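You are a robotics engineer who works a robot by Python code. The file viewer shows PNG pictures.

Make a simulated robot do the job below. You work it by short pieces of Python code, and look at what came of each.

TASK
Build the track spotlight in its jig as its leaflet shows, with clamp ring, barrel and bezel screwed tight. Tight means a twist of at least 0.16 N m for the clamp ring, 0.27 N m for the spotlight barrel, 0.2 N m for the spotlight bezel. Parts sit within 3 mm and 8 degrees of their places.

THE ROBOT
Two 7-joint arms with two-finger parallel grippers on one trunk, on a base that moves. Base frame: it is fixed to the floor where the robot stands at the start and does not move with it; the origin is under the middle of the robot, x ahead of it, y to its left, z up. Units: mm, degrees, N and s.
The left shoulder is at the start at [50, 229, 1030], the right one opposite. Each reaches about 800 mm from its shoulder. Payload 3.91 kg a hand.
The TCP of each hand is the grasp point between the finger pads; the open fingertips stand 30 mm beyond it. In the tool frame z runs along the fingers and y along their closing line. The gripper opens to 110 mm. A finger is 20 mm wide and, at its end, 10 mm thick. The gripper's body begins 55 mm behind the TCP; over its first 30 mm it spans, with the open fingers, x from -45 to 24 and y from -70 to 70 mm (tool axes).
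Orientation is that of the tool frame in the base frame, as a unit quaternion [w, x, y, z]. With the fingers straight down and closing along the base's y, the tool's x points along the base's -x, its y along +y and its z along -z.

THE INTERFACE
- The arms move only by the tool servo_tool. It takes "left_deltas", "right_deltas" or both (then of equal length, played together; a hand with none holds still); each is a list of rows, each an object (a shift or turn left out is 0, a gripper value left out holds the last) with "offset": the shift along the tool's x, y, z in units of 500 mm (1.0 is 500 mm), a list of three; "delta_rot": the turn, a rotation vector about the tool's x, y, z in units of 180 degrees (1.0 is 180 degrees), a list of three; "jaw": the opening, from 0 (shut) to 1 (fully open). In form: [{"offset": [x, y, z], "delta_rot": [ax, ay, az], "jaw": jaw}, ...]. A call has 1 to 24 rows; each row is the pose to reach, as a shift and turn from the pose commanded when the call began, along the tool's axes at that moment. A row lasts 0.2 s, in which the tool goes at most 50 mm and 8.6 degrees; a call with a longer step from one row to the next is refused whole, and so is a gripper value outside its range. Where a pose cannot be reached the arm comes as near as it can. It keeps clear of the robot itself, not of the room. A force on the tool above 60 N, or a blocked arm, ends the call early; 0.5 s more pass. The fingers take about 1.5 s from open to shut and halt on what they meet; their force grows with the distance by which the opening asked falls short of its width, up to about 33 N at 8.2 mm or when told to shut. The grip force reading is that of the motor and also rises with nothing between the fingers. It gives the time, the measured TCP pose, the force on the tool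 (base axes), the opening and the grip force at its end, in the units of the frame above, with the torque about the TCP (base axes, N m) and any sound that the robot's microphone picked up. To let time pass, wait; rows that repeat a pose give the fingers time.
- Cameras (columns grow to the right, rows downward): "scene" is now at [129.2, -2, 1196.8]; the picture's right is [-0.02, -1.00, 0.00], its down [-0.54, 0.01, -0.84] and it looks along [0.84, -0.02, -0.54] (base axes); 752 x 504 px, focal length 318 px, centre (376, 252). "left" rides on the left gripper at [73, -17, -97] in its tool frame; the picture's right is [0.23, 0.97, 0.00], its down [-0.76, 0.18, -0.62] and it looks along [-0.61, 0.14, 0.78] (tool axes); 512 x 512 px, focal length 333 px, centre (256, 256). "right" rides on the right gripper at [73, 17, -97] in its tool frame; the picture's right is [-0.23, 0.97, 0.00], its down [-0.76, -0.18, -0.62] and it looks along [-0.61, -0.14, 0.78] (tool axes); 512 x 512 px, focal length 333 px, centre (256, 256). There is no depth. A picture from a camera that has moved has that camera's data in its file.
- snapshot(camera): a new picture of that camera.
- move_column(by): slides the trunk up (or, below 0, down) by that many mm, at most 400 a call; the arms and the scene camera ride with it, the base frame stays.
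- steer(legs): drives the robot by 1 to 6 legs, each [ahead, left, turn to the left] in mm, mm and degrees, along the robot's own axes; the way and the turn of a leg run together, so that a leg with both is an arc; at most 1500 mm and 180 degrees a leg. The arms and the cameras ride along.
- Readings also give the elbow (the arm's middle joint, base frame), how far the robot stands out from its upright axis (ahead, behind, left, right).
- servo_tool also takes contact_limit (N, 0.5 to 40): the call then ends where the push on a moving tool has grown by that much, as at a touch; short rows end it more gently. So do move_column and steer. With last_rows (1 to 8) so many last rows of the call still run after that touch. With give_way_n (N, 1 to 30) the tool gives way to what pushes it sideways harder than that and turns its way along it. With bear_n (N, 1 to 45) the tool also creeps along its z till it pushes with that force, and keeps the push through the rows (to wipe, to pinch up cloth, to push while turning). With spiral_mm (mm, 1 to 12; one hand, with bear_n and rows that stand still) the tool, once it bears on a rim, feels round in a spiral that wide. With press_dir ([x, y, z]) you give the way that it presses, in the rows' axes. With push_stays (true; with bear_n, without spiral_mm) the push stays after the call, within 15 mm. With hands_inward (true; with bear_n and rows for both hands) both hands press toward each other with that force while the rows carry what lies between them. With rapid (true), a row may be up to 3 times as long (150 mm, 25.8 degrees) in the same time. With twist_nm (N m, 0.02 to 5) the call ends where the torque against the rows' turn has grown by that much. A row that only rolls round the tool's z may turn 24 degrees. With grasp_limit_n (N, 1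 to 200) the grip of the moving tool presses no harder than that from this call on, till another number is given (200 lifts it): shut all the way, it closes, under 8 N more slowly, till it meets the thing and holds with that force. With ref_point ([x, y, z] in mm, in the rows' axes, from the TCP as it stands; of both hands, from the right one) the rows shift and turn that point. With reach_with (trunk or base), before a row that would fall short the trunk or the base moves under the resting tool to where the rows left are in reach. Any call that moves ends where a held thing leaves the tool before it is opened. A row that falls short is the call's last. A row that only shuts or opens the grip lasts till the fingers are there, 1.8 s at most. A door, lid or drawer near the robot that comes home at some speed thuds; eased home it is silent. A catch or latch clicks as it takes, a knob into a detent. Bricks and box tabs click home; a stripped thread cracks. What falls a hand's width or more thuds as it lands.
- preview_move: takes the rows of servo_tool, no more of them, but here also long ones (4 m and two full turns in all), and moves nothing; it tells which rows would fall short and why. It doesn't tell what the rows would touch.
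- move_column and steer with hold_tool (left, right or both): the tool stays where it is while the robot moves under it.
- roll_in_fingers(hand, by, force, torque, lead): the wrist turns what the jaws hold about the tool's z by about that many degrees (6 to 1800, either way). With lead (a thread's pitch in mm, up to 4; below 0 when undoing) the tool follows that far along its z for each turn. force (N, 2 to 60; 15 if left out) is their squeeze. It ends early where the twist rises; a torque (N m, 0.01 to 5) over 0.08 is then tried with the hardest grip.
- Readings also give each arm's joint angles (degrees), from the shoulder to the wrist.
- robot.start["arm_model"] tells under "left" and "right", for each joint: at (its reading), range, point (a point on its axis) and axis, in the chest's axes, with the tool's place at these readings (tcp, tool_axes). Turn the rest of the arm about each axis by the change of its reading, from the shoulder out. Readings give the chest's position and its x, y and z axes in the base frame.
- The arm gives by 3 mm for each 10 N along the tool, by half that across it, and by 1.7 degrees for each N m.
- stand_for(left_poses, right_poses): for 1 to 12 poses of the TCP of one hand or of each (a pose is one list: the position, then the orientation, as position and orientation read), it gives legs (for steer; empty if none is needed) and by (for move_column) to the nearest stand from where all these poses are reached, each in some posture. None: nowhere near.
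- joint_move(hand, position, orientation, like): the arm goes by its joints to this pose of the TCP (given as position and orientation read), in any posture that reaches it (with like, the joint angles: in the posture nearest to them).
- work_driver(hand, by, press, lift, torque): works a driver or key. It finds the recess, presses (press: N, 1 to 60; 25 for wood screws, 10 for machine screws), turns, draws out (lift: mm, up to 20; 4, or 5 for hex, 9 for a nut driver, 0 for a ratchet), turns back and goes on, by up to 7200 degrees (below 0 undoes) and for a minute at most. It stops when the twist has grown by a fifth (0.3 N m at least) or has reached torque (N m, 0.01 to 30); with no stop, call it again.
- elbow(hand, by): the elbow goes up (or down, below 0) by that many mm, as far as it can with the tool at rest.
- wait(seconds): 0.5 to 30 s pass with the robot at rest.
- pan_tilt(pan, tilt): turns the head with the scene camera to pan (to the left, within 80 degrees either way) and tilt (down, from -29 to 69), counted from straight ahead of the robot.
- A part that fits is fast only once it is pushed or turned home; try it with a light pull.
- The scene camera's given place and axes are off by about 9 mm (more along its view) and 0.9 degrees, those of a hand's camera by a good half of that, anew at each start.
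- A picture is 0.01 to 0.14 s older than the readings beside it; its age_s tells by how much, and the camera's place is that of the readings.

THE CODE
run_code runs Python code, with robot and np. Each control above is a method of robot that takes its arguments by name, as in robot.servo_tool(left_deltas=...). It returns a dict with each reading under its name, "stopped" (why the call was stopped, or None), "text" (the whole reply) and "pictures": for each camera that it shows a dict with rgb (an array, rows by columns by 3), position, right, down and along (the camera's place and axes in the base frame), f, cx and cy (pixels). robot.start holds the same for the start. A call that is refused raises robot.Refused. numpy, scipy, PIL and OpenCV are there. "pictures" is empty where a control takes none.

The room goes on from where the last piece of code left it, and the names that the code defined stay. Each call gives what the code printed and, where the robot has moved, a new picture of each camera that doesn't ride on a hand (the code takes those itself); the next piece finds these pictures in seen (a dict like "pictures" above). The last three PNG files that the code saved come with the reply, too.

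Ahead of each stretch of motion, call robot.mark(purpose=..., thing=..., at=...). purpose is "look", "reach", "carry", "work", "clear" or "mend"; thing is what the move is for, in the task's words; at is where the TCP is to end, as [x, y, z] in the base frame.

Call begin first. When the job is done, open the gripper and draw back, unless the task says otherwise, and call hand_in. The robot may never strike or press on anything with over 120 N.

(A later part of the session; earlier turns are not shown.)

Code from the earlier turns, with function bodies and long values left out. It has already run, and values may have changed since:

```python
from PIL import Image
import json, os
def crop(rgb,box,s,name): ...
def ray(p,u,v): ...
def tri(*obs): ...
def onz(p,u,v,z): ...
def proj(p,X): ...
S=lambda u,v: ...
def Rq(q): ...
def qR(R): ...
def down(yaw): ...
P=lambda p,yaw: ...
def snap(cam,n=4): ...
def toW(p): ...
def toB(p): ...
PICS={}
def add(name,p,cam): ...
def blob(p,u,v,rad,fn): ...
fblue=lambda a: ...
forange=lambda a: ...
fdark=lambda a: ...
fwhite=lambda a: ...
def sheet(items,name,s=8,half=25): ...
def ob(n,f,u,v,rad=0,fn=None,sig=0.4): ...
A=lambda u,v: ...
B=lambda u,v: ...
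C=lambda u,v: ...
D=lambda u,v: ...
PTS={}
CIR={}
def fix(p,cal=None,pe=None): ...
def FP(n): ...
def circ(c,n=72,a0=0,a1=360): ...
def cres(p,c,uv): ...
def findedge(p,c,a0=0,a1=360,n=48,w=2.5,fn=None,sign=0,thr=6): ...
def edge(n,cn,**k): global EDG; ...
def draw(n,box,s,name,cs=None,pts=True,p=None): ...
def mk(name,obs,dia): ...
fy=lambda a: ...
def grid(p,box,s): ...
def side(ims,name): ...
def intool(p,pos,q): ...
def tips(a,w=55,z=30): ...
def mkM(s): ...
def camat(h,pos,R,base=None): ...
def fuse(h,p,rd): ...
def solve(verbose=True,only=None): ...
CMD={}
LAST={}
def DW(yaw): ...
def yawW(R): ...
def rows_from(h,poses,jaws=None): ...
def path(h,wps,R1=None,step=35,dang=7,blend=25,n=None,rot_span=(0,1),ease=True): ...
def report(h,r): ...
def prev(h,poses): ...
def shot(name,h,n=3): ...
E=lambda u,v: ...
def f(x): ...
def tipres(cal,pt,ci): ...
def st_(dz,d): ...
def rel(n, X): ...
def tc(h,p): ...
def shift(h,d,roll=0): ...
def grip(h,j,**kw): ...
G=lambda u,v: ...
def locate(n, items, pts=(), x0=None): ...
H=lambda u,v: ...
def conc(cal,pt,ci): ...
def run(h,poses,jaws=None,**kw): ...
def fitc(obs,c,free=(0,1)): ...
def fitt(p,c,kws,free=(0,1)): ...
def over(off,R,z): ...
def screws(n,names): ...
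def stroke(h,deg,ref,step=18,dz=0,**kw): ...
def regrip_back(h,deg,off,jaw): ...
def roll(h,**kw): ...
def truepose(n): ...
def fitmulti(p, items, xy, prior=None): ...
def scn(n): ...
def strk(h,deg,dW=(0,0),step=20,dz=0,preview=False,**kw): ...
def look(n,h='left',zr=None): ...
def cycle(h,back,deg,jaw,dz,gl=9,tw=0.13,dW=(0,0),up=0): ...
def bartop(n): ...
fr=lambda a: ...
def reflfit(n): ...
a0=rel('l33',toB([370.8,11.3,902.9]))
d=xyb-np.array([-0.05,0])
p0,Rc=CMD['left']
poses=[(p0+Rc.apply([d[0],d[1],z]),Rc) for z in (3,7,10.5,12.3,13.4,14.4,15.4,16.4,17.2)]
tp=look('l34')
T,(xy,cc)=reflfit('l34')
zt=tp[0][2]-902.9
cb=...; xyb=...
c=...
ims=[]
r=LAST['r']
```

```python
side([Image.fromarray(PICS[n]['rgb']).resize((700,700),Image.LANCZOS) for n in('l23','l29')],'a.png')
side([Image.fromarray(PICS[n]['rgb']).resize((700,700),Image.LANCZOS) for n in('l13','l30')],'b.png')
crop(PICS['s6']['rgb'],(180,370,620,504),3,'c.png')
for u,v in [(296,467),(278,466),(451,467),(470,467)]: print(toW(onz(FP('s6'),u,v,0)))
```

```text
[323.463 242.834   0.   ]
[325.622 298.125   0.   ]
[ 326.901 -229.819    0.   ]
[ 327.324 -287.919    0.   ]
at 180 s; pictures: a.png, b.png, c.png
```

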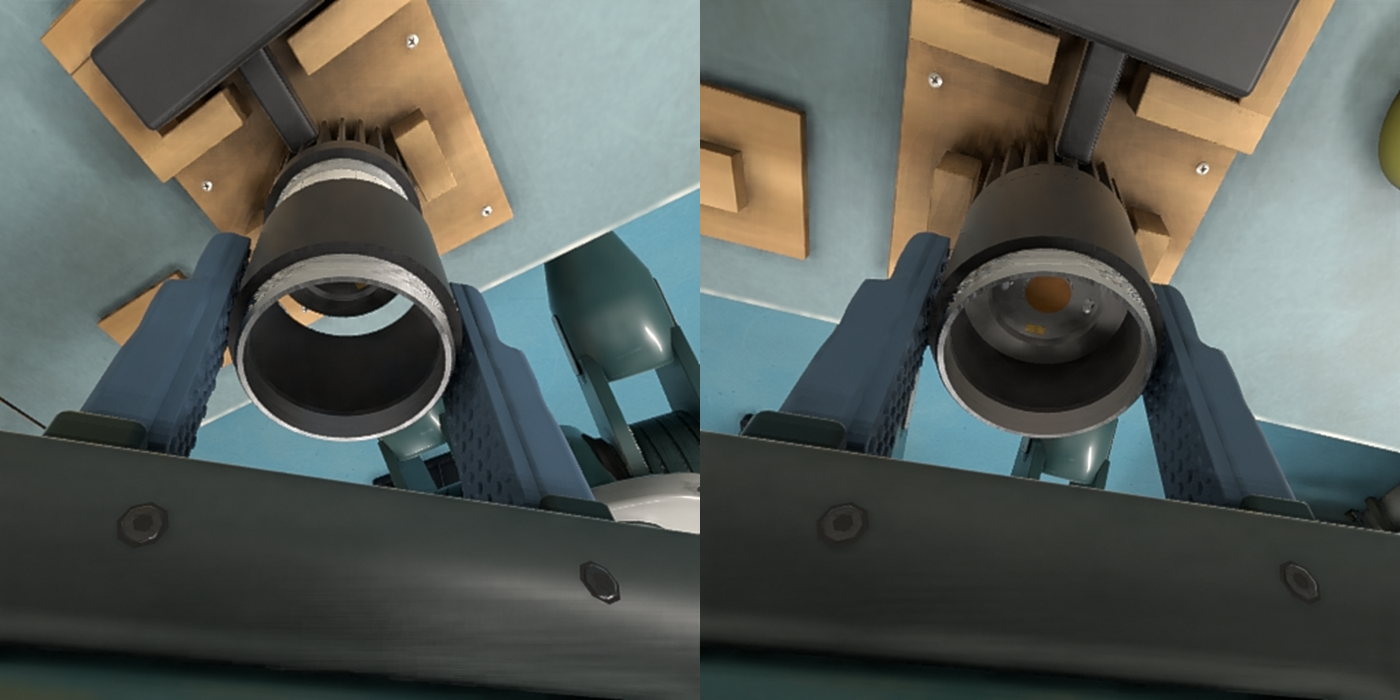

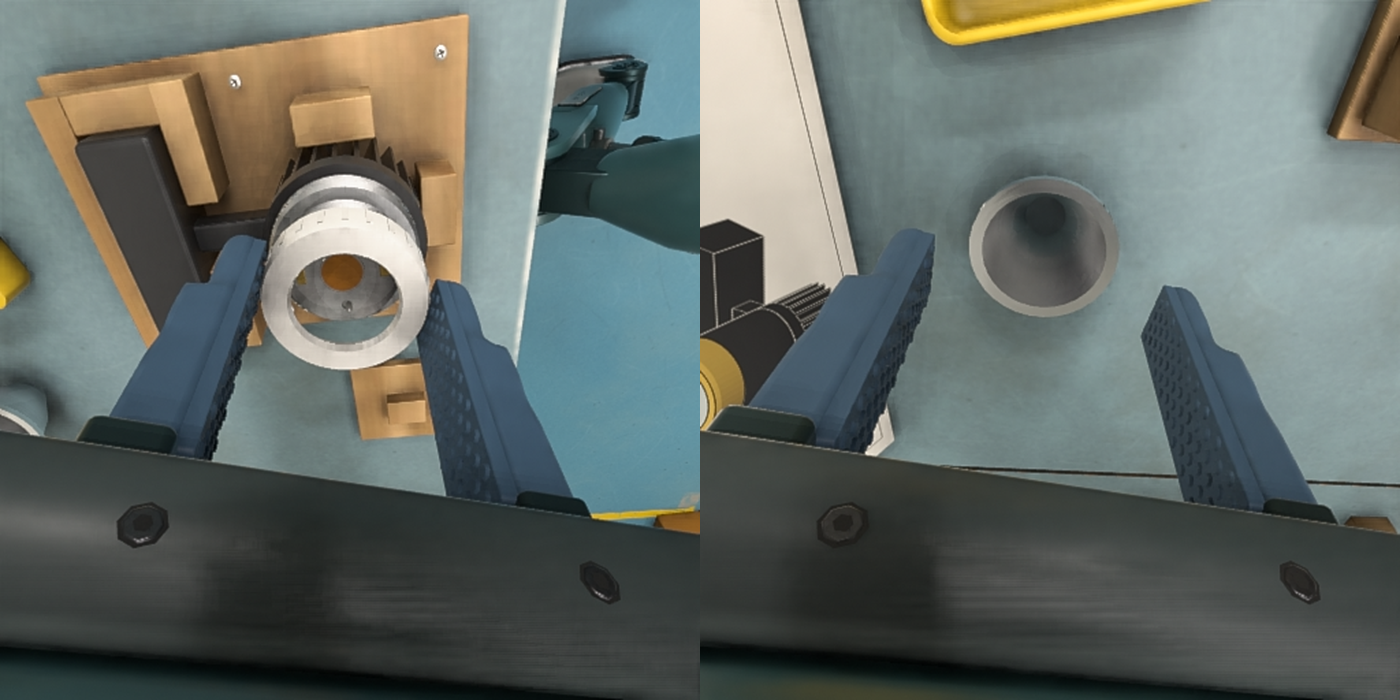

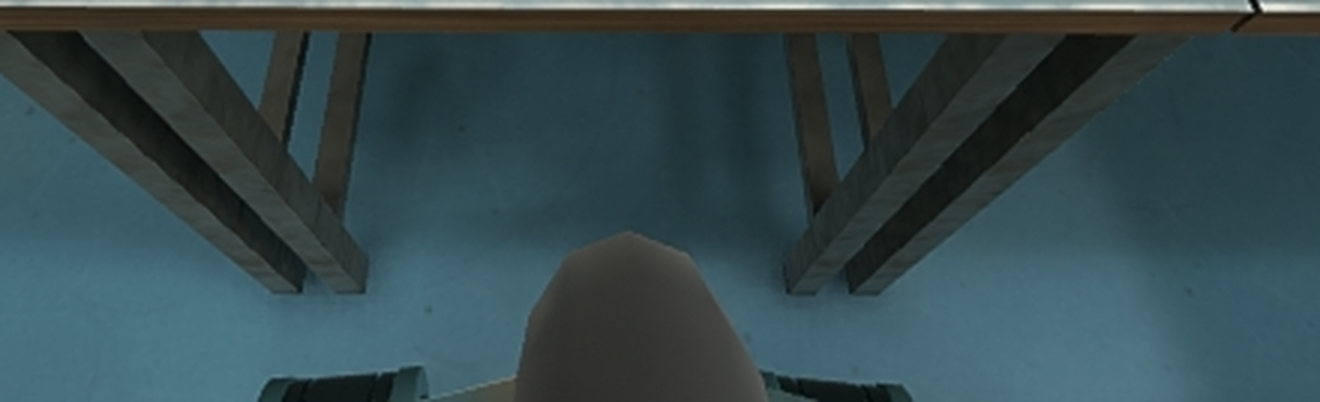

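```python
CMD['left']=(tp[0].copy(),DW(60))
p0,Rc=CMD['left']; q=(p0+Rc.apply([0.45,0.3,0.6]),Rc)
r=run('left',[q,q],[None,0.55])
shot('l35','left')
robot.mark(purpose='clear',thing='reflector',at=toB([371.5,11.4,975]).round(1).tolist())
w=toW(q[0]); ps=path('left',[[w[0],w[1],972]],step=18)
r=run('left',ps,[0.55]+[0.6]*(len(ps)-1))
tp=look('l36')
T=tc('left',PICS['l36']); a0=rel('l36',toB([371.5,11.4,902.9]))
xyb,cb=fitmulti(T,dict(tb=(a0[2]+7.8,26.0,[dict(a0=-45,a1=70,fn=fy,sign=-1,w=3,n=40,thr=3)],0.3,0.1),
  sh=(a0[2]+7.8,29,[dict(a0=60,a1=100,fn=fy,sign=1,w=3,n=20,thr=3),dict(a0=-90,a1=-60,fn=fy,sign=1,w=3,n=20,thr=3)],0.3,0.05)),a0[:2])
xyr,cr=fitmulti(T,dict(tin=(a0[2]-3,21.1,[dict(a0=0,a1=360,w=2,n=90,thr=3)],2,0.08),tout=(a0[2]-3,25.5,[dict(a0=120,a1=260,w=2,n=40,thr=2)],2,0.08)),a0[:2])
draw('l36',(180,90,330,240),7,'a.png',cs=list(cb.values())+list(cr.values()),pts=False,p=T)
```

```text
left W [371.8  11.7 934.2] err [0.3 0.3 1. ] yaw 60.0 roterr [ 0.07 -0.09  0.04] F [-0.5  0.1 -0.8] T [-0.01, 0.0, 0.0] w 60.6 g 0.1 j [109.1, 18.4, -93.6, 105.7, -72.0, 87.7, -33.6] t 181.1 stop None
   >> left joints allow a turn about the tool's z of: [140.0, -250.0]
l35 raw-cmd [array([0.3, 0.3, 1. ]), array([ 1.1, -0. ,  1.2])]
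left W [372.   13.3 972.6] err [0.5 1.8 0.6] yaw 60.0 roterr [ 0.07 -0.09  0.04] F [-0.7 -0.1 -0.2] T [-0.01, 0.02, 0.03] w 65.9 g 0.0 j [112.2, 18.3, -90.3, 103.1, -68.1, 91.7, -34.9] t 182.1 stop None
   >> left joints allow a turn about the tool's z of: [140.0, -250.0]
l36 raw-cmd [array([0.5, 1.8, 0.6]), array([1. , 0.8, 0.6])]
['jFL', 'jFR', 'jBR']
l36 [ 0.18 -0.74 -0.98  0.02  0.01 -0.01] [] cost 0.7
tcp [371.7   11.67 972.88]
axis [ 0.33 -0.11] {'tb': (np.float64(77.8), np.float64(51.8), 37), 'sh': (np.float64(77.8), np.float64(58.0), 35)} cost 19.6
axis [0.34 0.38] {'tin': (np.float64(66.0), np.float64(42.3), 86), 'tout': (np.float64(66.1), np.float64(51.0), 39)} cost 7.6
at 182 s; pictures: scene, a.png
```

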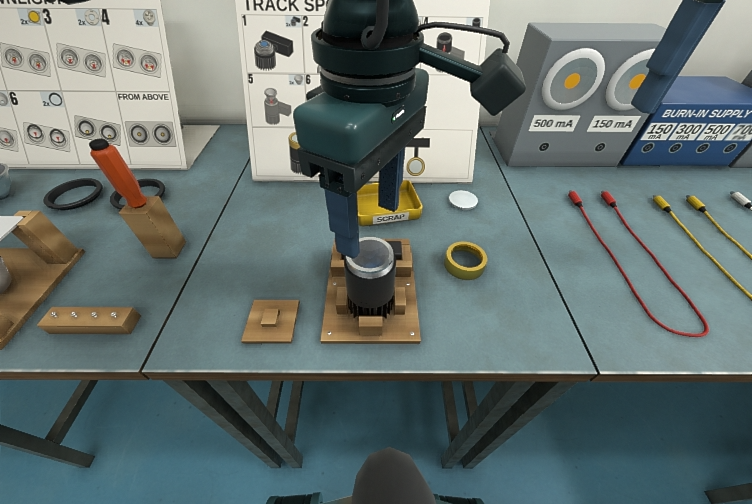

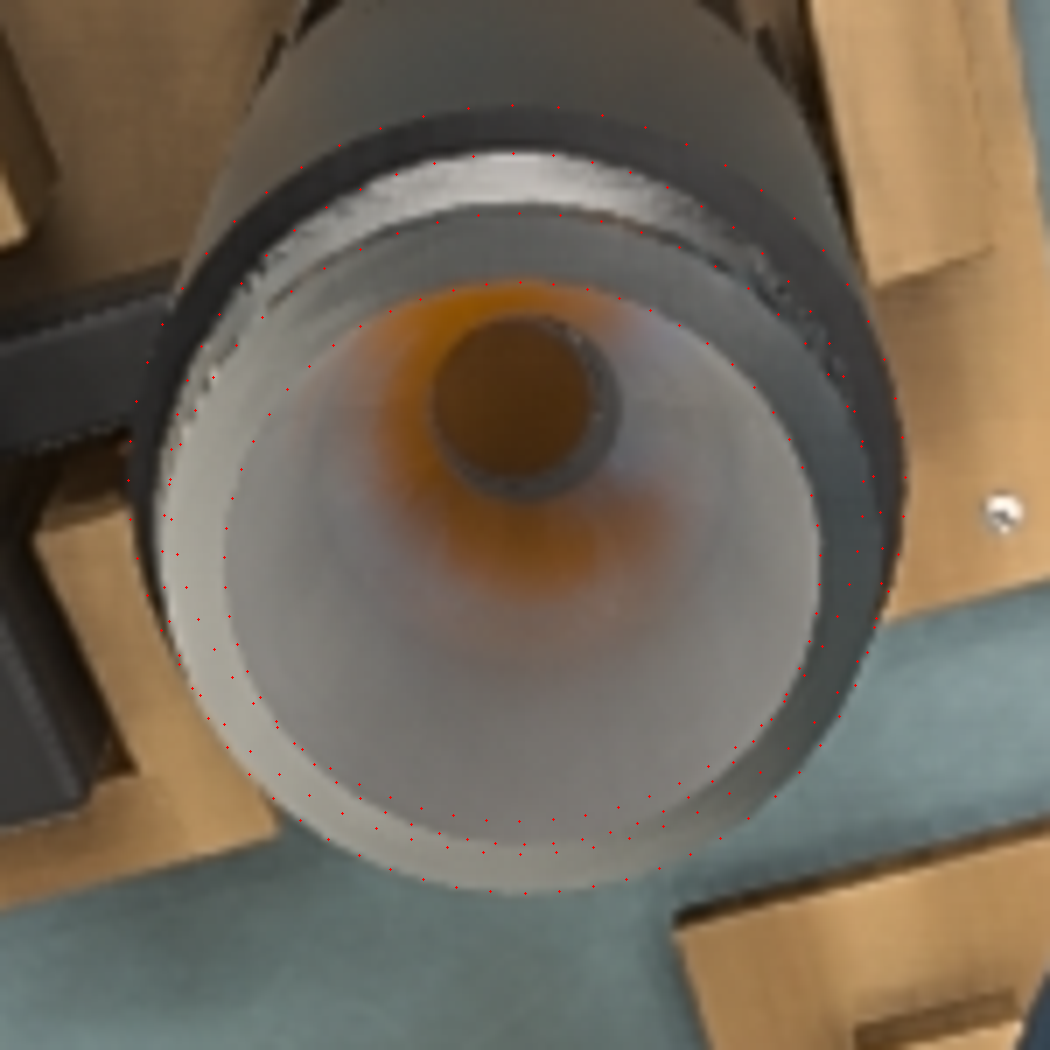

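```python
robot.mark(purpose='reach',thing='lens',at=toB([598.5,-151.4,831]).round(1).tolist())
r=robot.steer(legs=[[0,-180,0]]); LAST['r']=r; print(r['text'])
shot('l37','left'); add('s7',snap('scene'),'scene')
p,R=PICS['l37']['tool']; print(toW(p),yawW(R))
CMD['left']=(p.copy(),DW(yawW(R)))
ps=path('left',[[598.5,-151.4,925],[598.5,-151.4,868]],DW(45),step=36,blend=45,rot_span=(0.05,0.9))
print(len(ps)); prev('left',ps+[(toB([598.5,-151.4,830]),DW(45))])
Image.fromarray(PICS['l37']['rgb']).resize((900,900),Image.LANCZOS).save('a.png')
```

```text
time_s: 184.3
left_position: [613.7, -361.4, 972.4]
left_orientation: [0.001, -0.344, 0.939, 0.0]
left_ft_force: [0.2, -0.2, -0.3]
left_wrist_torque: [0.01, -0.02, 0.02]
left_width: 65.9
left_gripper_force: 0.1
left_joint angles: [112.2, 18.2, -90.3, 103.0, -68.1, 91.8, -34.9]
left_elbow: [671.9, -67.1, 1146.1]
right_position: [553.8, -650.0, 1073.7]
right_orientation: [-0.001, 0.172, 0.985, 0.0]
right_ft_force: [0.6, 0.8, 0.8]
right_wrist_torque: [-0.01, -0.04, 0.0]
right_width: 110.2
right_gripper_force: 0.0
right_joint angles: [-21.0, 138.8, 36.3, 96.6, -45.0, 89.5, -148.8]
right_elbow: [257.9, -697.5, 1249.9]
trunk travel left (down, up): [-253.0, 250.0]
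robot x, y, heading: [255.1, -243.9, -19.7]
stands out: [462.0, 295.0, 357.0, 498.0]
chest position: [258.6, -245.1, 1032.4]
chest axes: [[0.9411, -0.338, 0.0], [0.338, 0.9411, -0.0006], [0.0002, 0.0005, 1.0]]
head pan, tilt: [0.1, 46.9]
l37 raw-cmd [array([   1.1, -178.4,    0.4]), array([   0.4, -178.3,    1. ])]
[ 372.225 -166.866  972.694] 60.11481926051806
10
every row is in reach
at 184 s; pictures: scene, a.png
```

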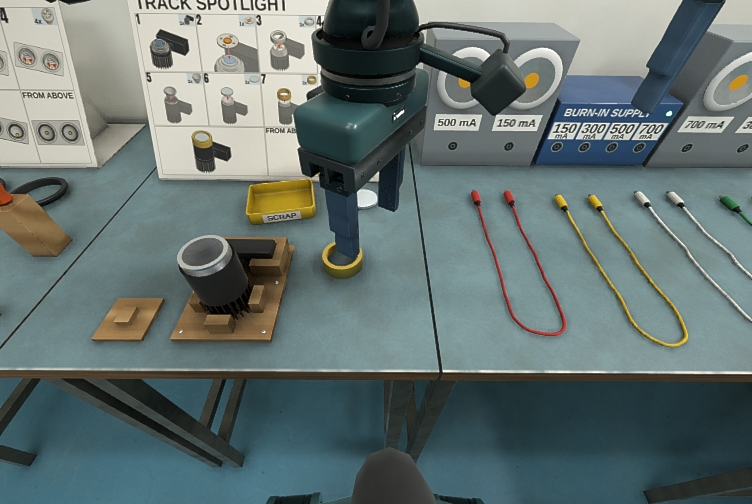

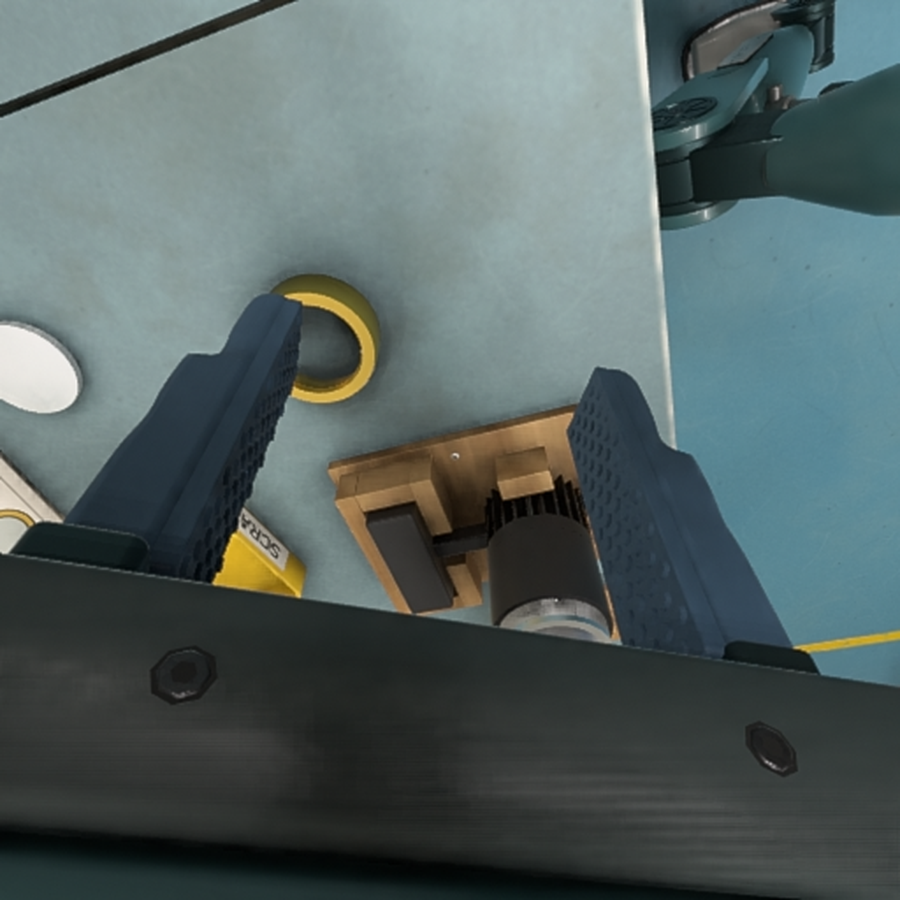

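```python
r=run('left',ps,[0.6]*len(ps)); print(toW(r['left_elbow']))
shot('l38','left')
T=tc('left',PICS['l38']); b0=rel('l38',CIR['lens'][:3]); zt=PICS['l38']['tool'][0][2]-800; print(b0,zt)
draw('l38',(170,100,340,260),7,'a.png',cs=[CIR['lens'],np.r_[CIR['lens'][:2],800,25.5]],pts=False)
```

```text
left W [ 598.5 -152.6  869.1] err [-0.  -1.2  1.1] yaw 45.0 roterr [ 0.25  0.03 -0.02] F [0.3 0.  0.3] T [-0.01, 0.01, -0.02] w 65.9 g 0.0 j [95.1, -0.6, -96.7, 40.4, -81.7, 89.6, -94.5] t 186.9 stop None
   >> left joints allow a turn about the tool's z of: [70.0, -270.0]
[ 355.354   29.092 1057.4  ]
l38 raw-cmd [array([-0. , -1.2,  1.1]), array([0.2, 0. , 0.3])]
[-0.12   0.325 61.877] 68.71595355668455
at 187 s; pictures: scene, a.png
```

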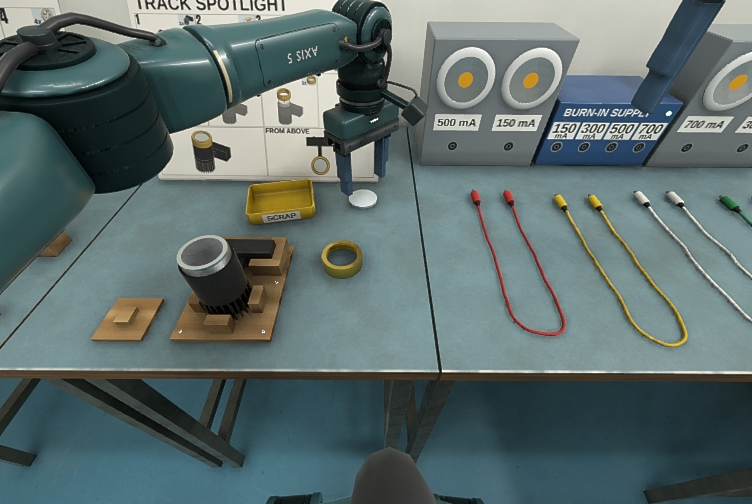

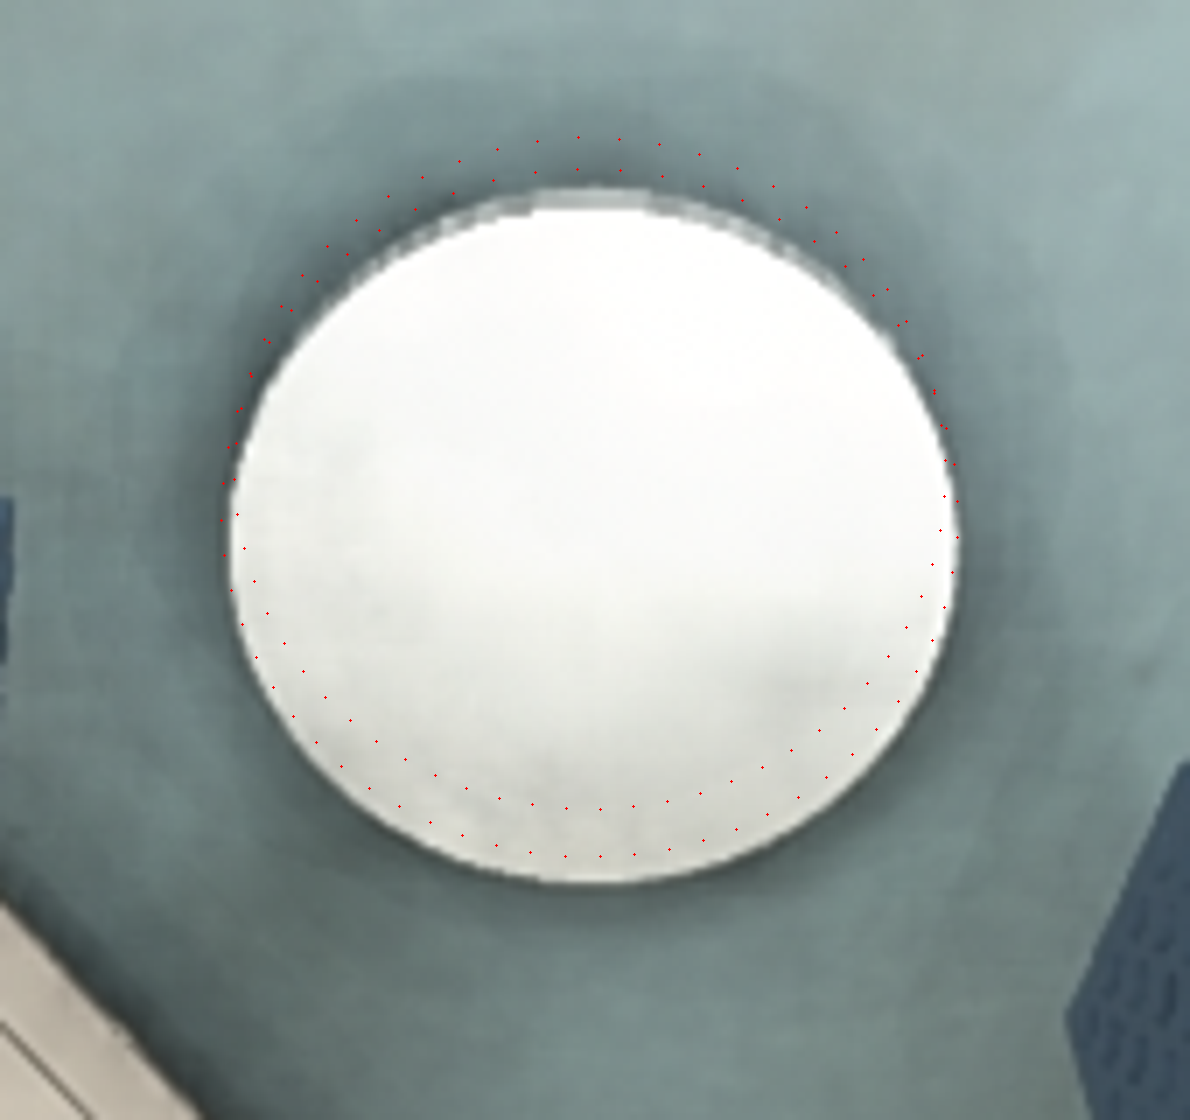

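```python
c=fitt(T,[-2.8,0.3,zt-4,25.5],[dict(fn=fy,sign=-1,w=3,n=90)],free=(0,1,3))
cb=fitt(T,[c[0],c[1],zt,c[3]],[dict(fn=fy,sign=-1,w=1.0,n=30,a0=-10,a1=40,thr=3)],free=(2,))
c2=fitc([('l38',dict(fn=fy,sign=-1,w=3,n=90)),('s2',dict(fn=fy,sign=-1,w=2,a0=-100,a1=100)),('r2',dict(fn=fy,sign=-1,w=2,a0=-150,a1=10)),('l37',dict(fn=fy,sign=-1,w=2,a0=100,a1=300))],np.r_[PICS['l38']['tool'][0]+PICS['l38']['tool'][1].apply(c[:3]),c[3]],free=(0,1,2,3))
print(rel('l38',c2[:3]))
```

```text
fit in tool [-3.68  1.38 64.72] dia 51.99 n [90] rms 0.42
fit in tool [-3.68  1.38 68.84] dia 51.99 n [30] rms 0.12
fit [ 599.24 -149.76  807.74] dia 50.81 n [90, 48, 39, 37] rms 0.69
[-1.799  0.933 60.986]
at 187 s; pictures: none, as the robot has not moved
```

```python
s8=add('s8',snap('scene',6),'scene')
def zoom(n,X,half,s):
    u,v=proj(FP(n),X); box=(int(u)-half,int(v)-half,int(u)+half,int(v)+half); return grid(PICS[n],box,s)
side([zoom('s0',c2[:3],20,11),zoom('s2',c2[:3],20,11),zoom('s8',c2[:3],20,11)],'a.png')
side([zoom('l37',c2[:3],36,9),zoom('r2',c2[:3],36,9)],'b.png')
for sets in ([('l38',dict(fn=fy,sign=-1,w=3,n=90)),('s2',dict(fn=fy,sign=-1,w=2))],[('l38',dict(fn=fy,sign=-1,w=3,n=90)),('l37',dict(fn=fy,sign=-1,w=2,a0=90,a1=270))],[('l38',dict(fn=fy,sign=-1,w=3,n=90)),('s0',dict(fn=fy,sign=-1,w=2))],[('l38',dict(fn=fy,sign=-1,w=3,n=90)),('l2',dict(fn=fy,sign=-1,w=2,a0=150,a1=270))]):
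    fitc(sets,c2,free=(0,1,2,3))
print(toW(onz(FP('l37'),*proj(FP('l37'),PTS['jBR']),808)),proj(FP('l37'),PTS['jBR']),blob(PICS['l37'],259,259.5,4,fwhite))
```

```text
fit [ 599.18 -149.82  808.11] dia 50.67 n [90, 48] rms 0.59
fit [ 599.34 -149.61  807.57] dia 50.84 n [90, 44] rms 0.47
fit [ 599.47 -149.37  807.04] dia 51.03 n [90, 48] rms 0.53
fit [ 598.94 -150.15  808.89] dia 50.51 n [90, 48] rms 0.79
[404.919 -39.26  808.   ] [259.945 257.574] (259.5233236151637, 258.94606413993864)
at 187 s; pictures: a.png, b.png
```

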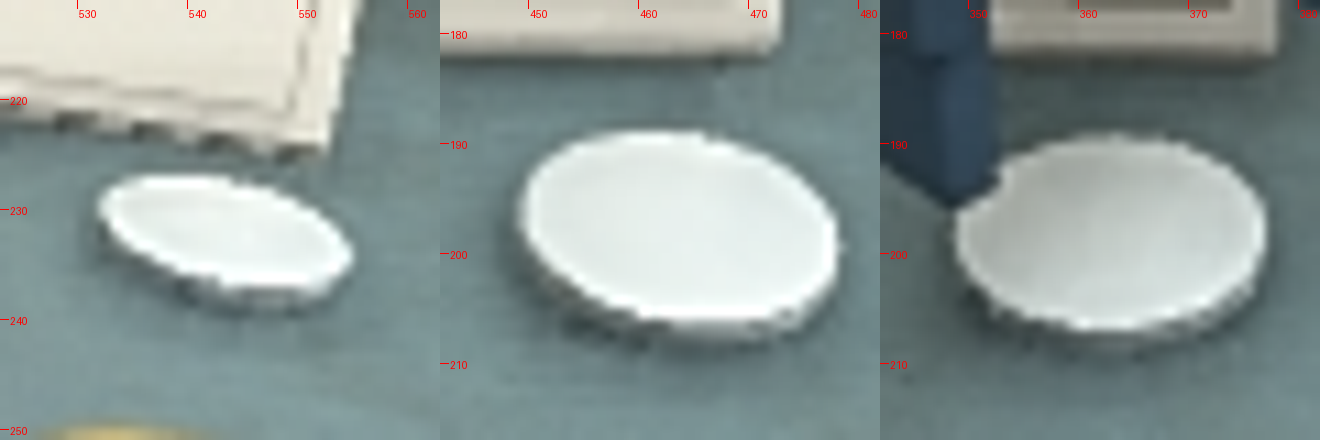

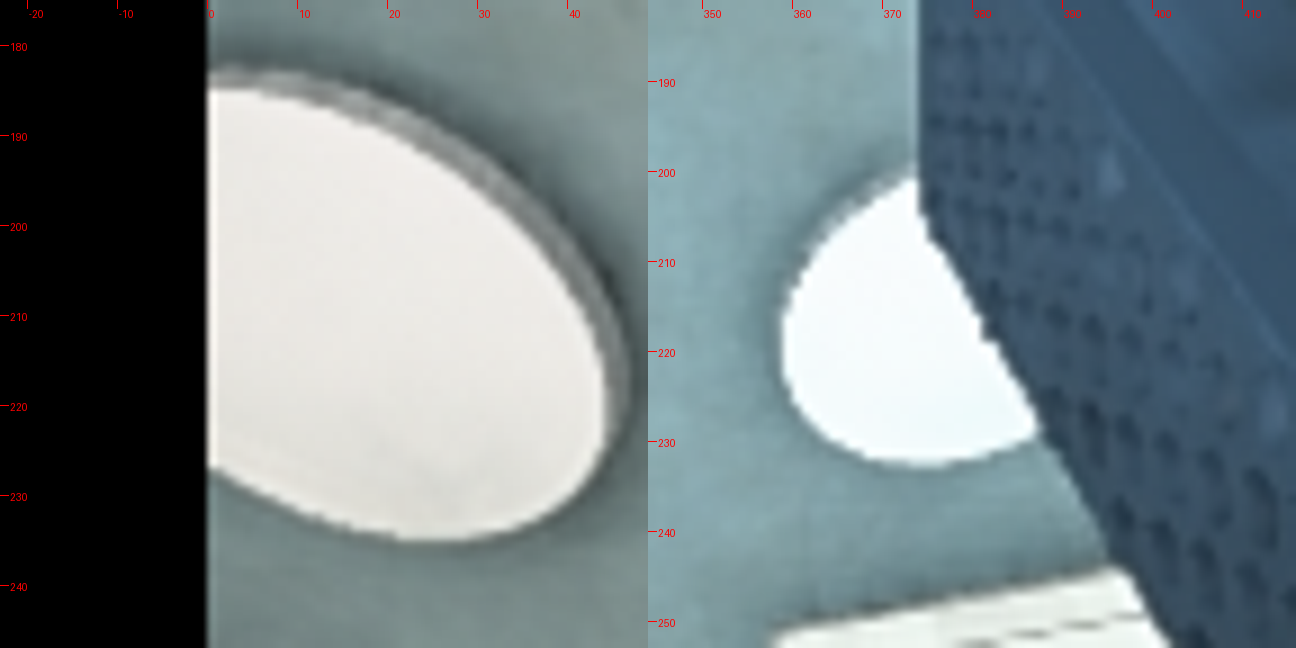

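```python
c=fitt(T,[-2.1,1,61.7,25.5],[dict(fn=fy,sign=-1,w=3,n=90)],free=(0,1,2))
w,R1=shift('left',[c[0],c[1],c[2]-26.2])
w1=w.copy(); w1[2]+=22
ps=path('left',[w1,w],step=12,blend=5)
r=run('left',ps,list(np.linspace(0.59,0.545,len(ps))))
shot('l39','left'); T=tc('left',PICS['l39'])
c=fitt(T,[0,0,26.2,25.5],[dict(fn=fy,sign=-1,w=4,n=90)],free=(0,1,2))
draw('l39',(150,110,370,300),5.5,'a.png',cs=[c,c+[0,0,4,0]],pts=False,p=T)
```

```text
fit in tool [-2.32  1.07 61.79] dia 51.0 n [90] rms 0.42
left W [ 600.  -149.8  832.7] err [ 0.6 -0.8  0.3] yaw 45.0 roterr [ 0.19  0.12 -0.02] F [-0.1 -0.1  0.5] T [0.0, 0.01, 0.02] w 60.7 g 0.1 j [91.7, -0.3, -97.9, 40.5, -83.0, 86.4, -94.6] t 188.0 stop None
   >> left joints allow a turn about the tool's z of: [70.0, -270.0]
l39 raw-cmd [array([ 0.6, -0.8,  0.3]), array([ 0.2, -0.7,  1.1])]
fit in tool [ 0.69  0.09 25.46] dia 51.0 n [90] rms 0.16
at 188 s; pictures: scene, a.png
```

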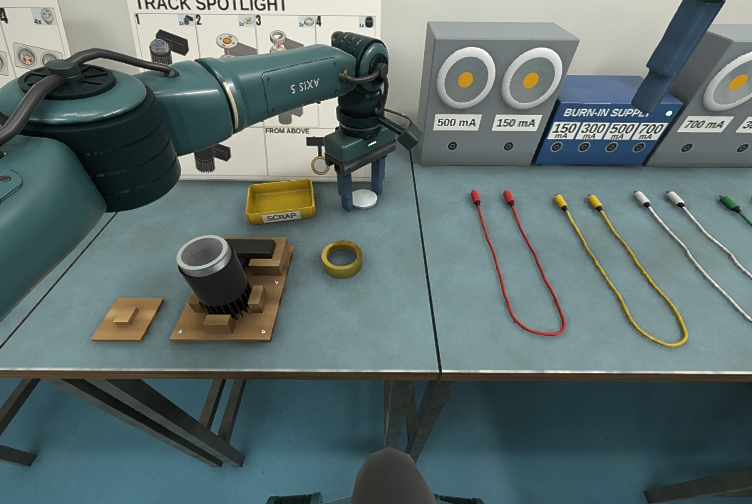

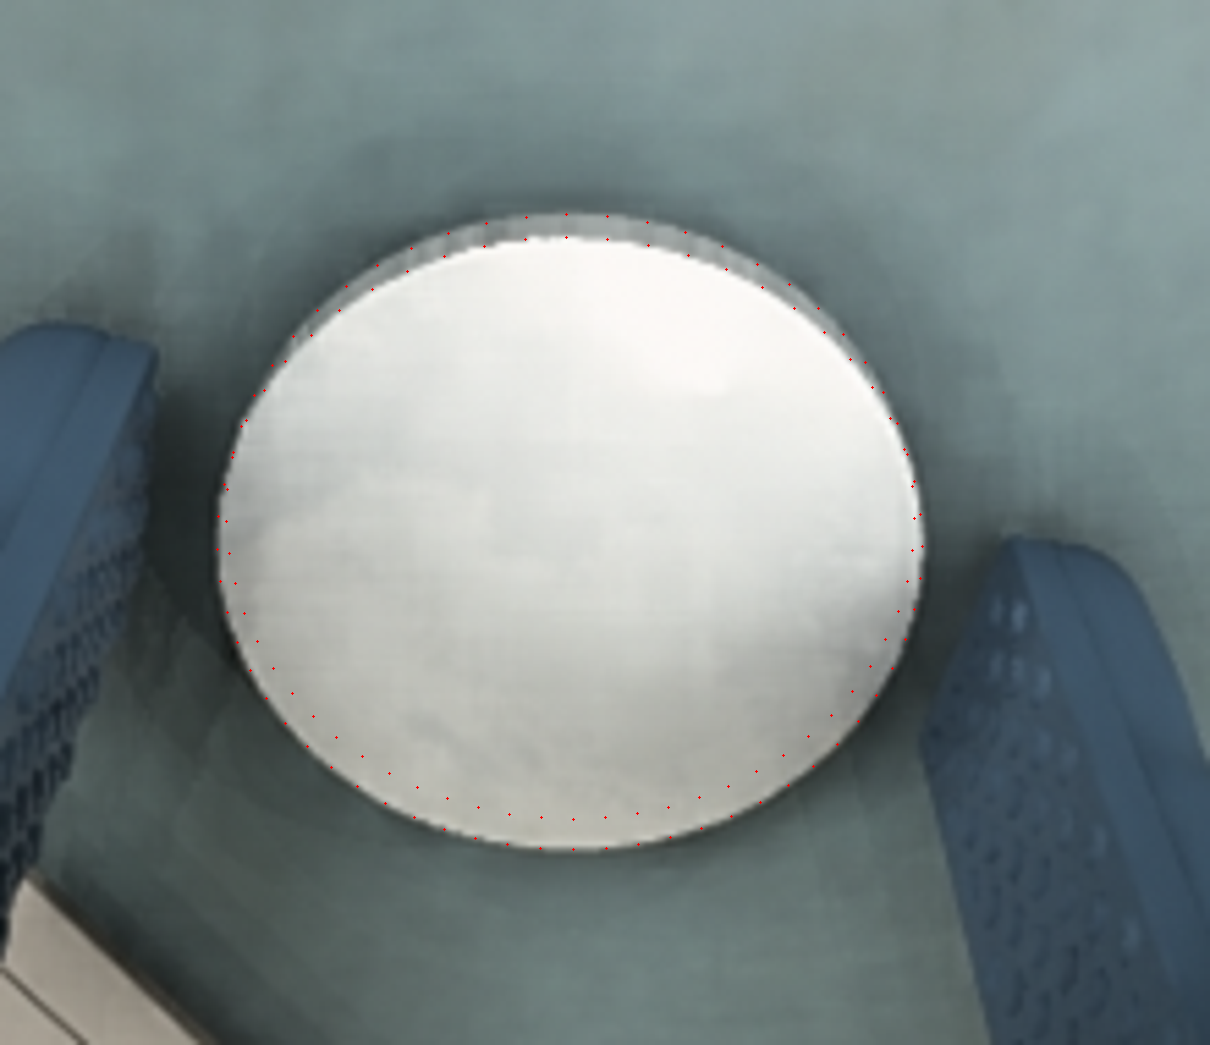

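```python
p0,Rc=CMD['left']; q=(p0+Rc.apply([0.3,0,-0.6]),Rc)
r=run('left',[q,q],[0.5,0.0],grasp_limit_n=14)
shot('l40','left'); T=tc('left',PICS['l40'])
c=fitt(T,[0.5,0,26,25.5],[dict(fn=fy,sign=-1,w=3,n=90)],free=(0,1,2)); LENS=c
draw('l40',(150,110,370,300),4.5,'a.png',cs=[c,c+[0,0,4,0]],pts=False,p=T)
assert 48<r['left_width']<52
AX=toB([371.5,11.3,868.7])
robot.mark(purpose='carry',thing='lens',at=[round(AX[0],1),round(AX[1],1),937.0])
R1=DW(60); w=over(c[:2],R1,951)
p=toW(CMD['left'][0])
ps=path('left',[[p[0],p[1],930],[w[0],w[1],985],w],R1,step=36,blend=40,rot_span=(0.1,0.85))
print(len(ps),[toW(p).round(0).tolist() for p,_ in ps]); prev('left',ps)
```

```text
left W [ 598.7 -150.4  833.2] err [-0.4 -1.2  0.2] yaw 45.0 roterr [ 0.25  0.03 -0.02] F [ 0.9 -0.6  0.2] T [-0.01, -0.03, 0.01] w 49.1 g 11.8 j [91.8, -0.5, -97.8, 40.3, -83.0, 86.5, -94.7] t 188.9 stop None
   >> left joints allow a turn about the tool's z of: [70.0, -270.0]
l40 raw-cmd [array([-0.4, -1.2,  0.2]), array([ 0. , -0.9,  1.4])]
fit in tool [-0.18  0.02 26.83] dia 51.0 n [90] rms 0.4
14 [[599.0, -149.0, 850.0], [599.0, -149.0, 872.0], [599.0, -149.0, 898.0], [589.0, -142.0, 925.0], [566.0, -126.0, 938.0], [538.0, -106.0, 945.0], [510.0, -87.0, 951.0], [482.0, -67.0, 958.0], [455.0, -48.0, 965.0], [429.0, -30.0, 971.0], [405.0, -13.0, 977.0], [384.0, 2.0, 980.0], [371.0, 11.0, 968.0], [371.0, 11.0, 951.0]]
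every row is in reach
at 189 s; pictures: scene, a.png
```

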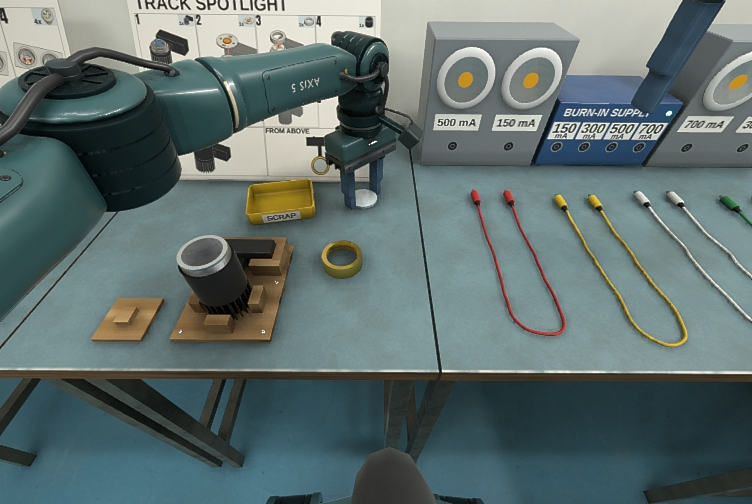

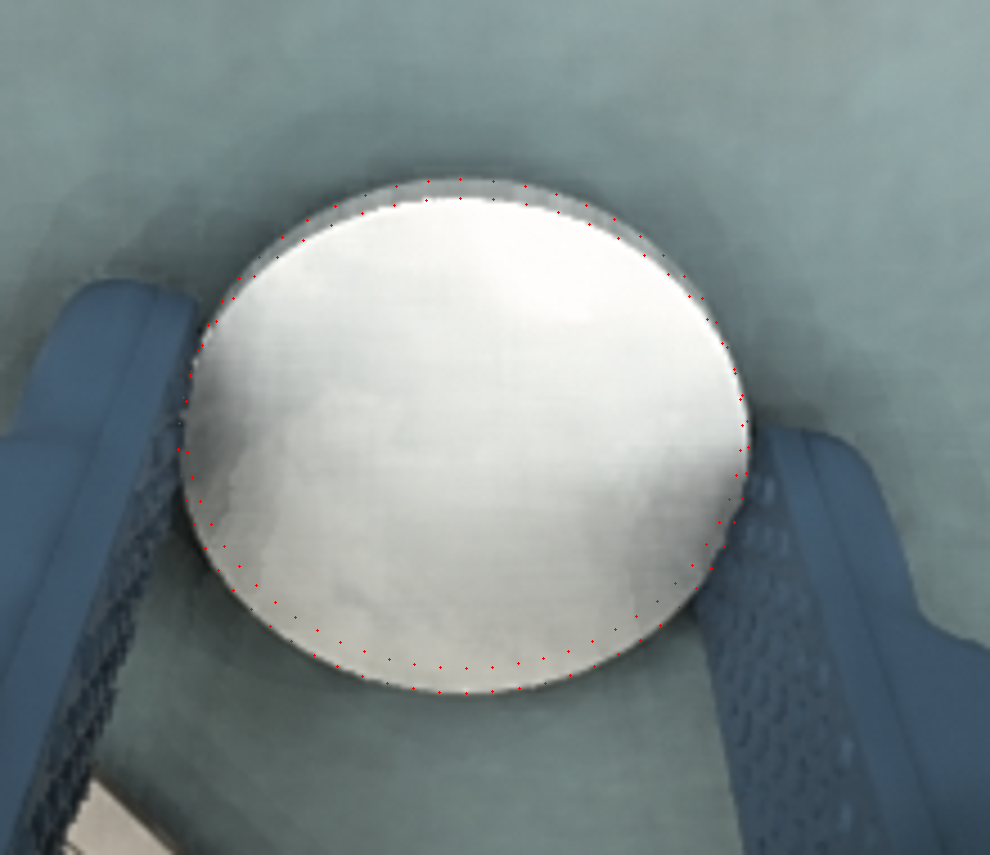

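```python
w=over([0.4,0],R1,949)
ps=path('left',[[p[0],p[1],930],[w[0],w[1],983],w],R1,step=36,blend=40,rot_span=(0.1,0.85))
r=run('left',ps)
tp=look('l41'); add('s9',snap('scene',6),'scene')
T=tc('left',PICS['l41']); a0=rel('l41',toB([371.5,11.3,902.9])); print(a0)
def barfit(T,a0):
    return fitmulti(T,dict(tb=(a0[2]+7.8,26.0,[dict(a0=-45,a1=70,fn=fy,sign=-1,w=3,n=40,thr=3)],0.3,0.1),
      sh=(a0[2]+7.8,29,[dict(a0=58,a1=90,fn=fy,sign=1,w=3,n=20,thr=3),dict(a0=-58,a1=-42,fn=fy,sign=1,w=3,n=20,thr=3)],0.3,0.05)),a0[:2])
xyb,cb=barfit(T,a0)
c=fitt(T,[0.5,0,25.6,25.25],[dict(fn=fy,sign=-1,w=2,n=90,a0=120,a1=280),dict(fn=fy,sign=-1,w=2,n=40,a0=-30,a1=60)],free=(0,1,2))
draw('l41',(160,100,350,290),6,'a.png',cs=list(cb.values())+[c],pts=False,p=T)
crop(PICS['s9']['rgb'],(150,190,270,320),8,'b.png')
```

```text
left W [372.4   9.8 948.1] err [ 0.7 -1.8 -0.9] yaw 60.1 roterr [0.01 0.16 0.15] F [ 0.7 -0.1  1. ] T [0.03, 0.0, 0.03] w 49.1 g 11.4 j [110.6, 51.3, -93.0, 119.2, -72.3, 95.2, -51.5] t 192.2 stop None
   >> left joints allow a turn about the tool's z of: [120.0, -230.0]
l41 raw-cmd [array([ 0.7, -1.8, -0.9]), array([ 0.7, -1.9, -0.7])]
['jFL', 'jFR', 'jBR']
l41 [ 0.02 -0.03 -0.18  0.   -0.    0.01] [] cost 0.0
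tcp [372.36   9.67 948.31]
[-0.964  1.431 45.412]
axis [-1.04  1.39] {'tb': (np.float64(53.2), np.float64(52.0), 40), 'sh': (np.float64(53.3), np.float64(58.0), 40)} cost 12.7
fit in tool [ 0.41 -0.09 25.8 ] dia 50.5 n [77, 34] rms 0.26
at 192 s; pictures: scene, a.png, b.png
```

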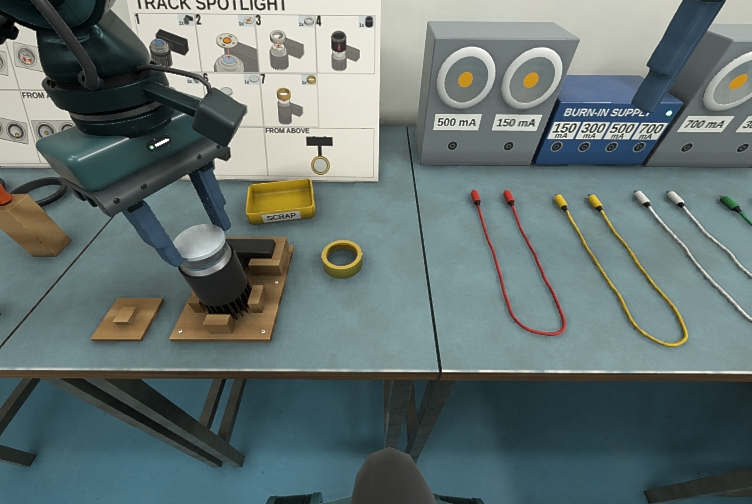

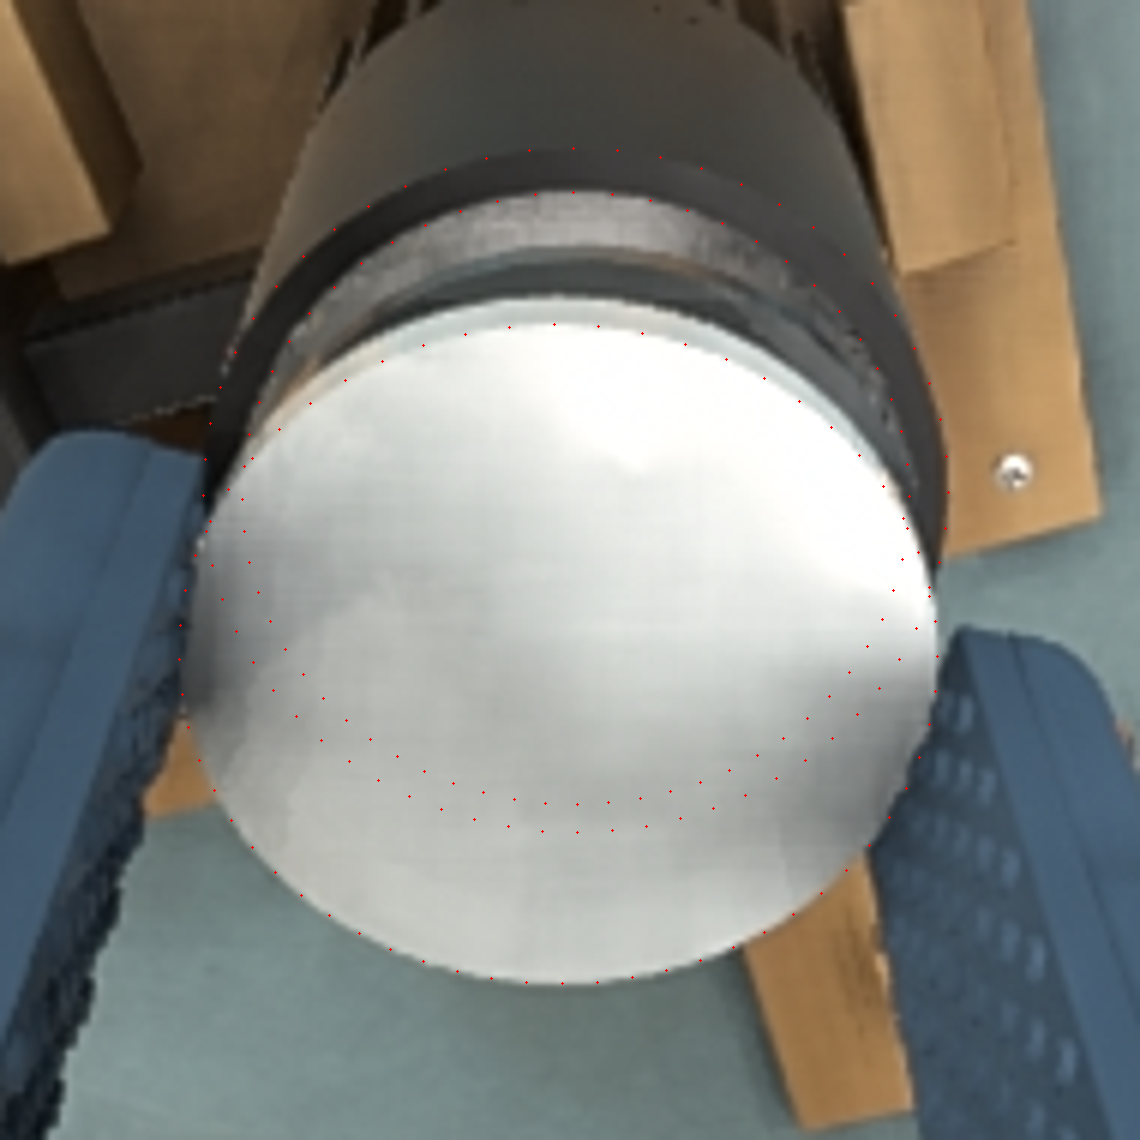

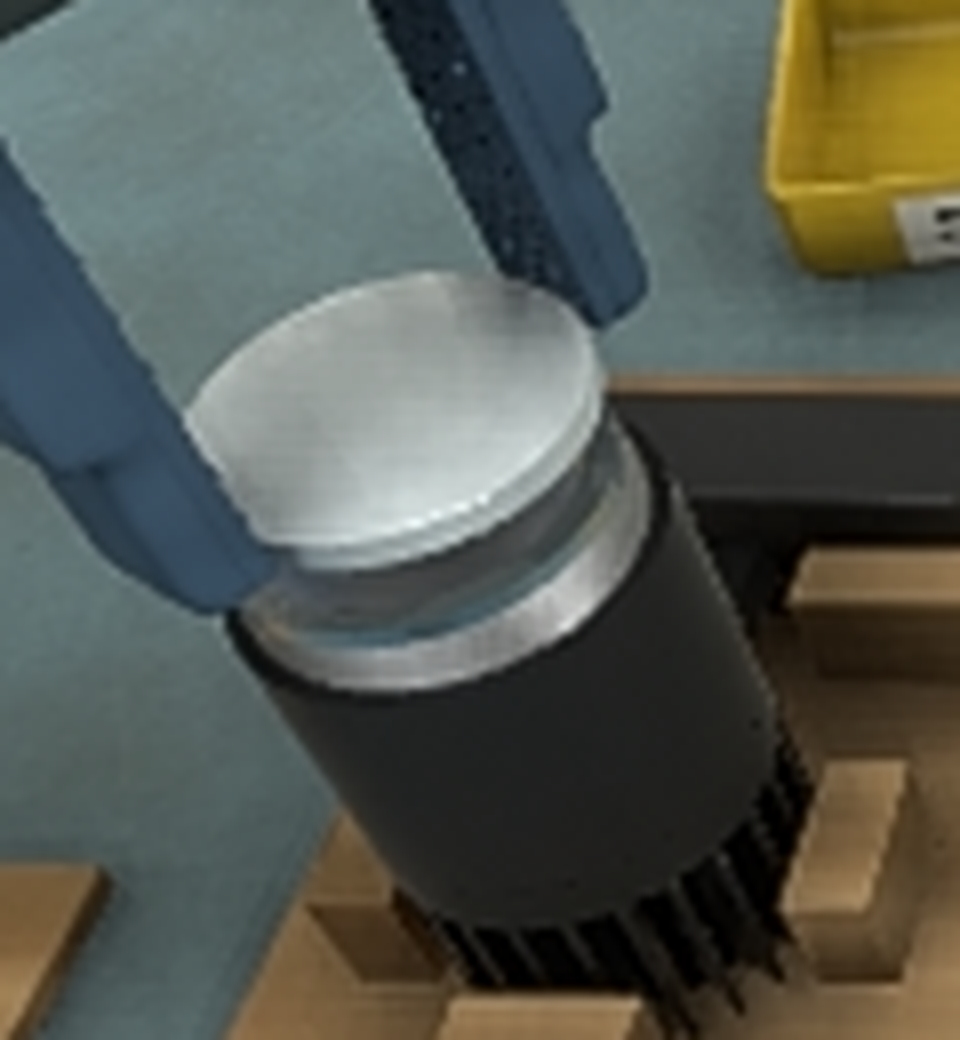

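```python
CMD['left']=(tp[0].copy(),DW(60))
p0,Rc=CMD['left']
poses=[(p0+Rc.apply([-1.45,1.6,z]),Rc) for z in (2.5,5.5,7.5,9,10.2,11.3,12.3,13.3,14.2)]
r=run('left',poses,contact_limit=3)
tp=look('l42'); add('s10',snap('scene',6),'scene')
T=tc('left',PICS['l42']); a0=rel('l42',toB([371.5,11.3,902.9])); print(a0)
xyb,cb=barfit(T,a0)
c=fitt(T,[0.5,0,25.6,25.25],[dict(fn=fy,sign=-1,w=2,n=90,a0=120,a1=280),dict(fn=fy,sign=-1,w=2,n=40,a0=-30,a1=60)],free=(0,1,2)); print('lens top z',tp[0][2]-c[2])
draw('l42',(160,100,350,290),6,'a.png',cs=list(cb.values()),pts=False,p=T)
crop(PICS['s10']['rgb'],(160,210,260,310),10,'b.png')
```

```text
left W [369.8  14.  936.5] err [-1.9  2.3  2.4] yaw 60.1 roterr [0.09 0.07 0.15] F [ 0.1 -0.3  0.3] T [0.0, 0.03, 0.02] w 49.1 g 12.3 j [109.3, 52.3, -93.5, 120.5, -73.8, 94.2, -51.5] t 194.6 stop stopped in row 9 (left hand): the force on the tool changed by as much as was asked; the commanded pose now lies on the row's line, as far along as the tool got
   >> left joints allow a turn about the tool's z of: [120.0, -230.0]
   >> stopped in row 9 (left hand): the force on the tool changed by as much as was asked; the commanded pose now lies on the row's line, as far along as the tool got
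l42 raw-cmd [array([-1.9,  2.3,  0. ]), array([-1.1,  1.7, -0.3])]
['jFL', 'jFR', 'jBR']
l42 [-0.19 -0.74 -0.7   0.02 -0.   -0.01] [] cost 0.8
tcp [370.12  12.62 936.41]
[ 0.483 -1.915 33.506]
axis [ 0.46 -1.94] {'tb': (np.float64(41.4), np.float64(51.9), 37), 'sh': (np.float64(41.4), np.float64(58.0), 39)} cost 20.8
fit in tool [ 0.43 -0.09 25.78] dia 50.5 n [73, 34] rms 0.3
lens top z 910.6280524784288
at 195 s; pictures: scene, a.png, b.png
```

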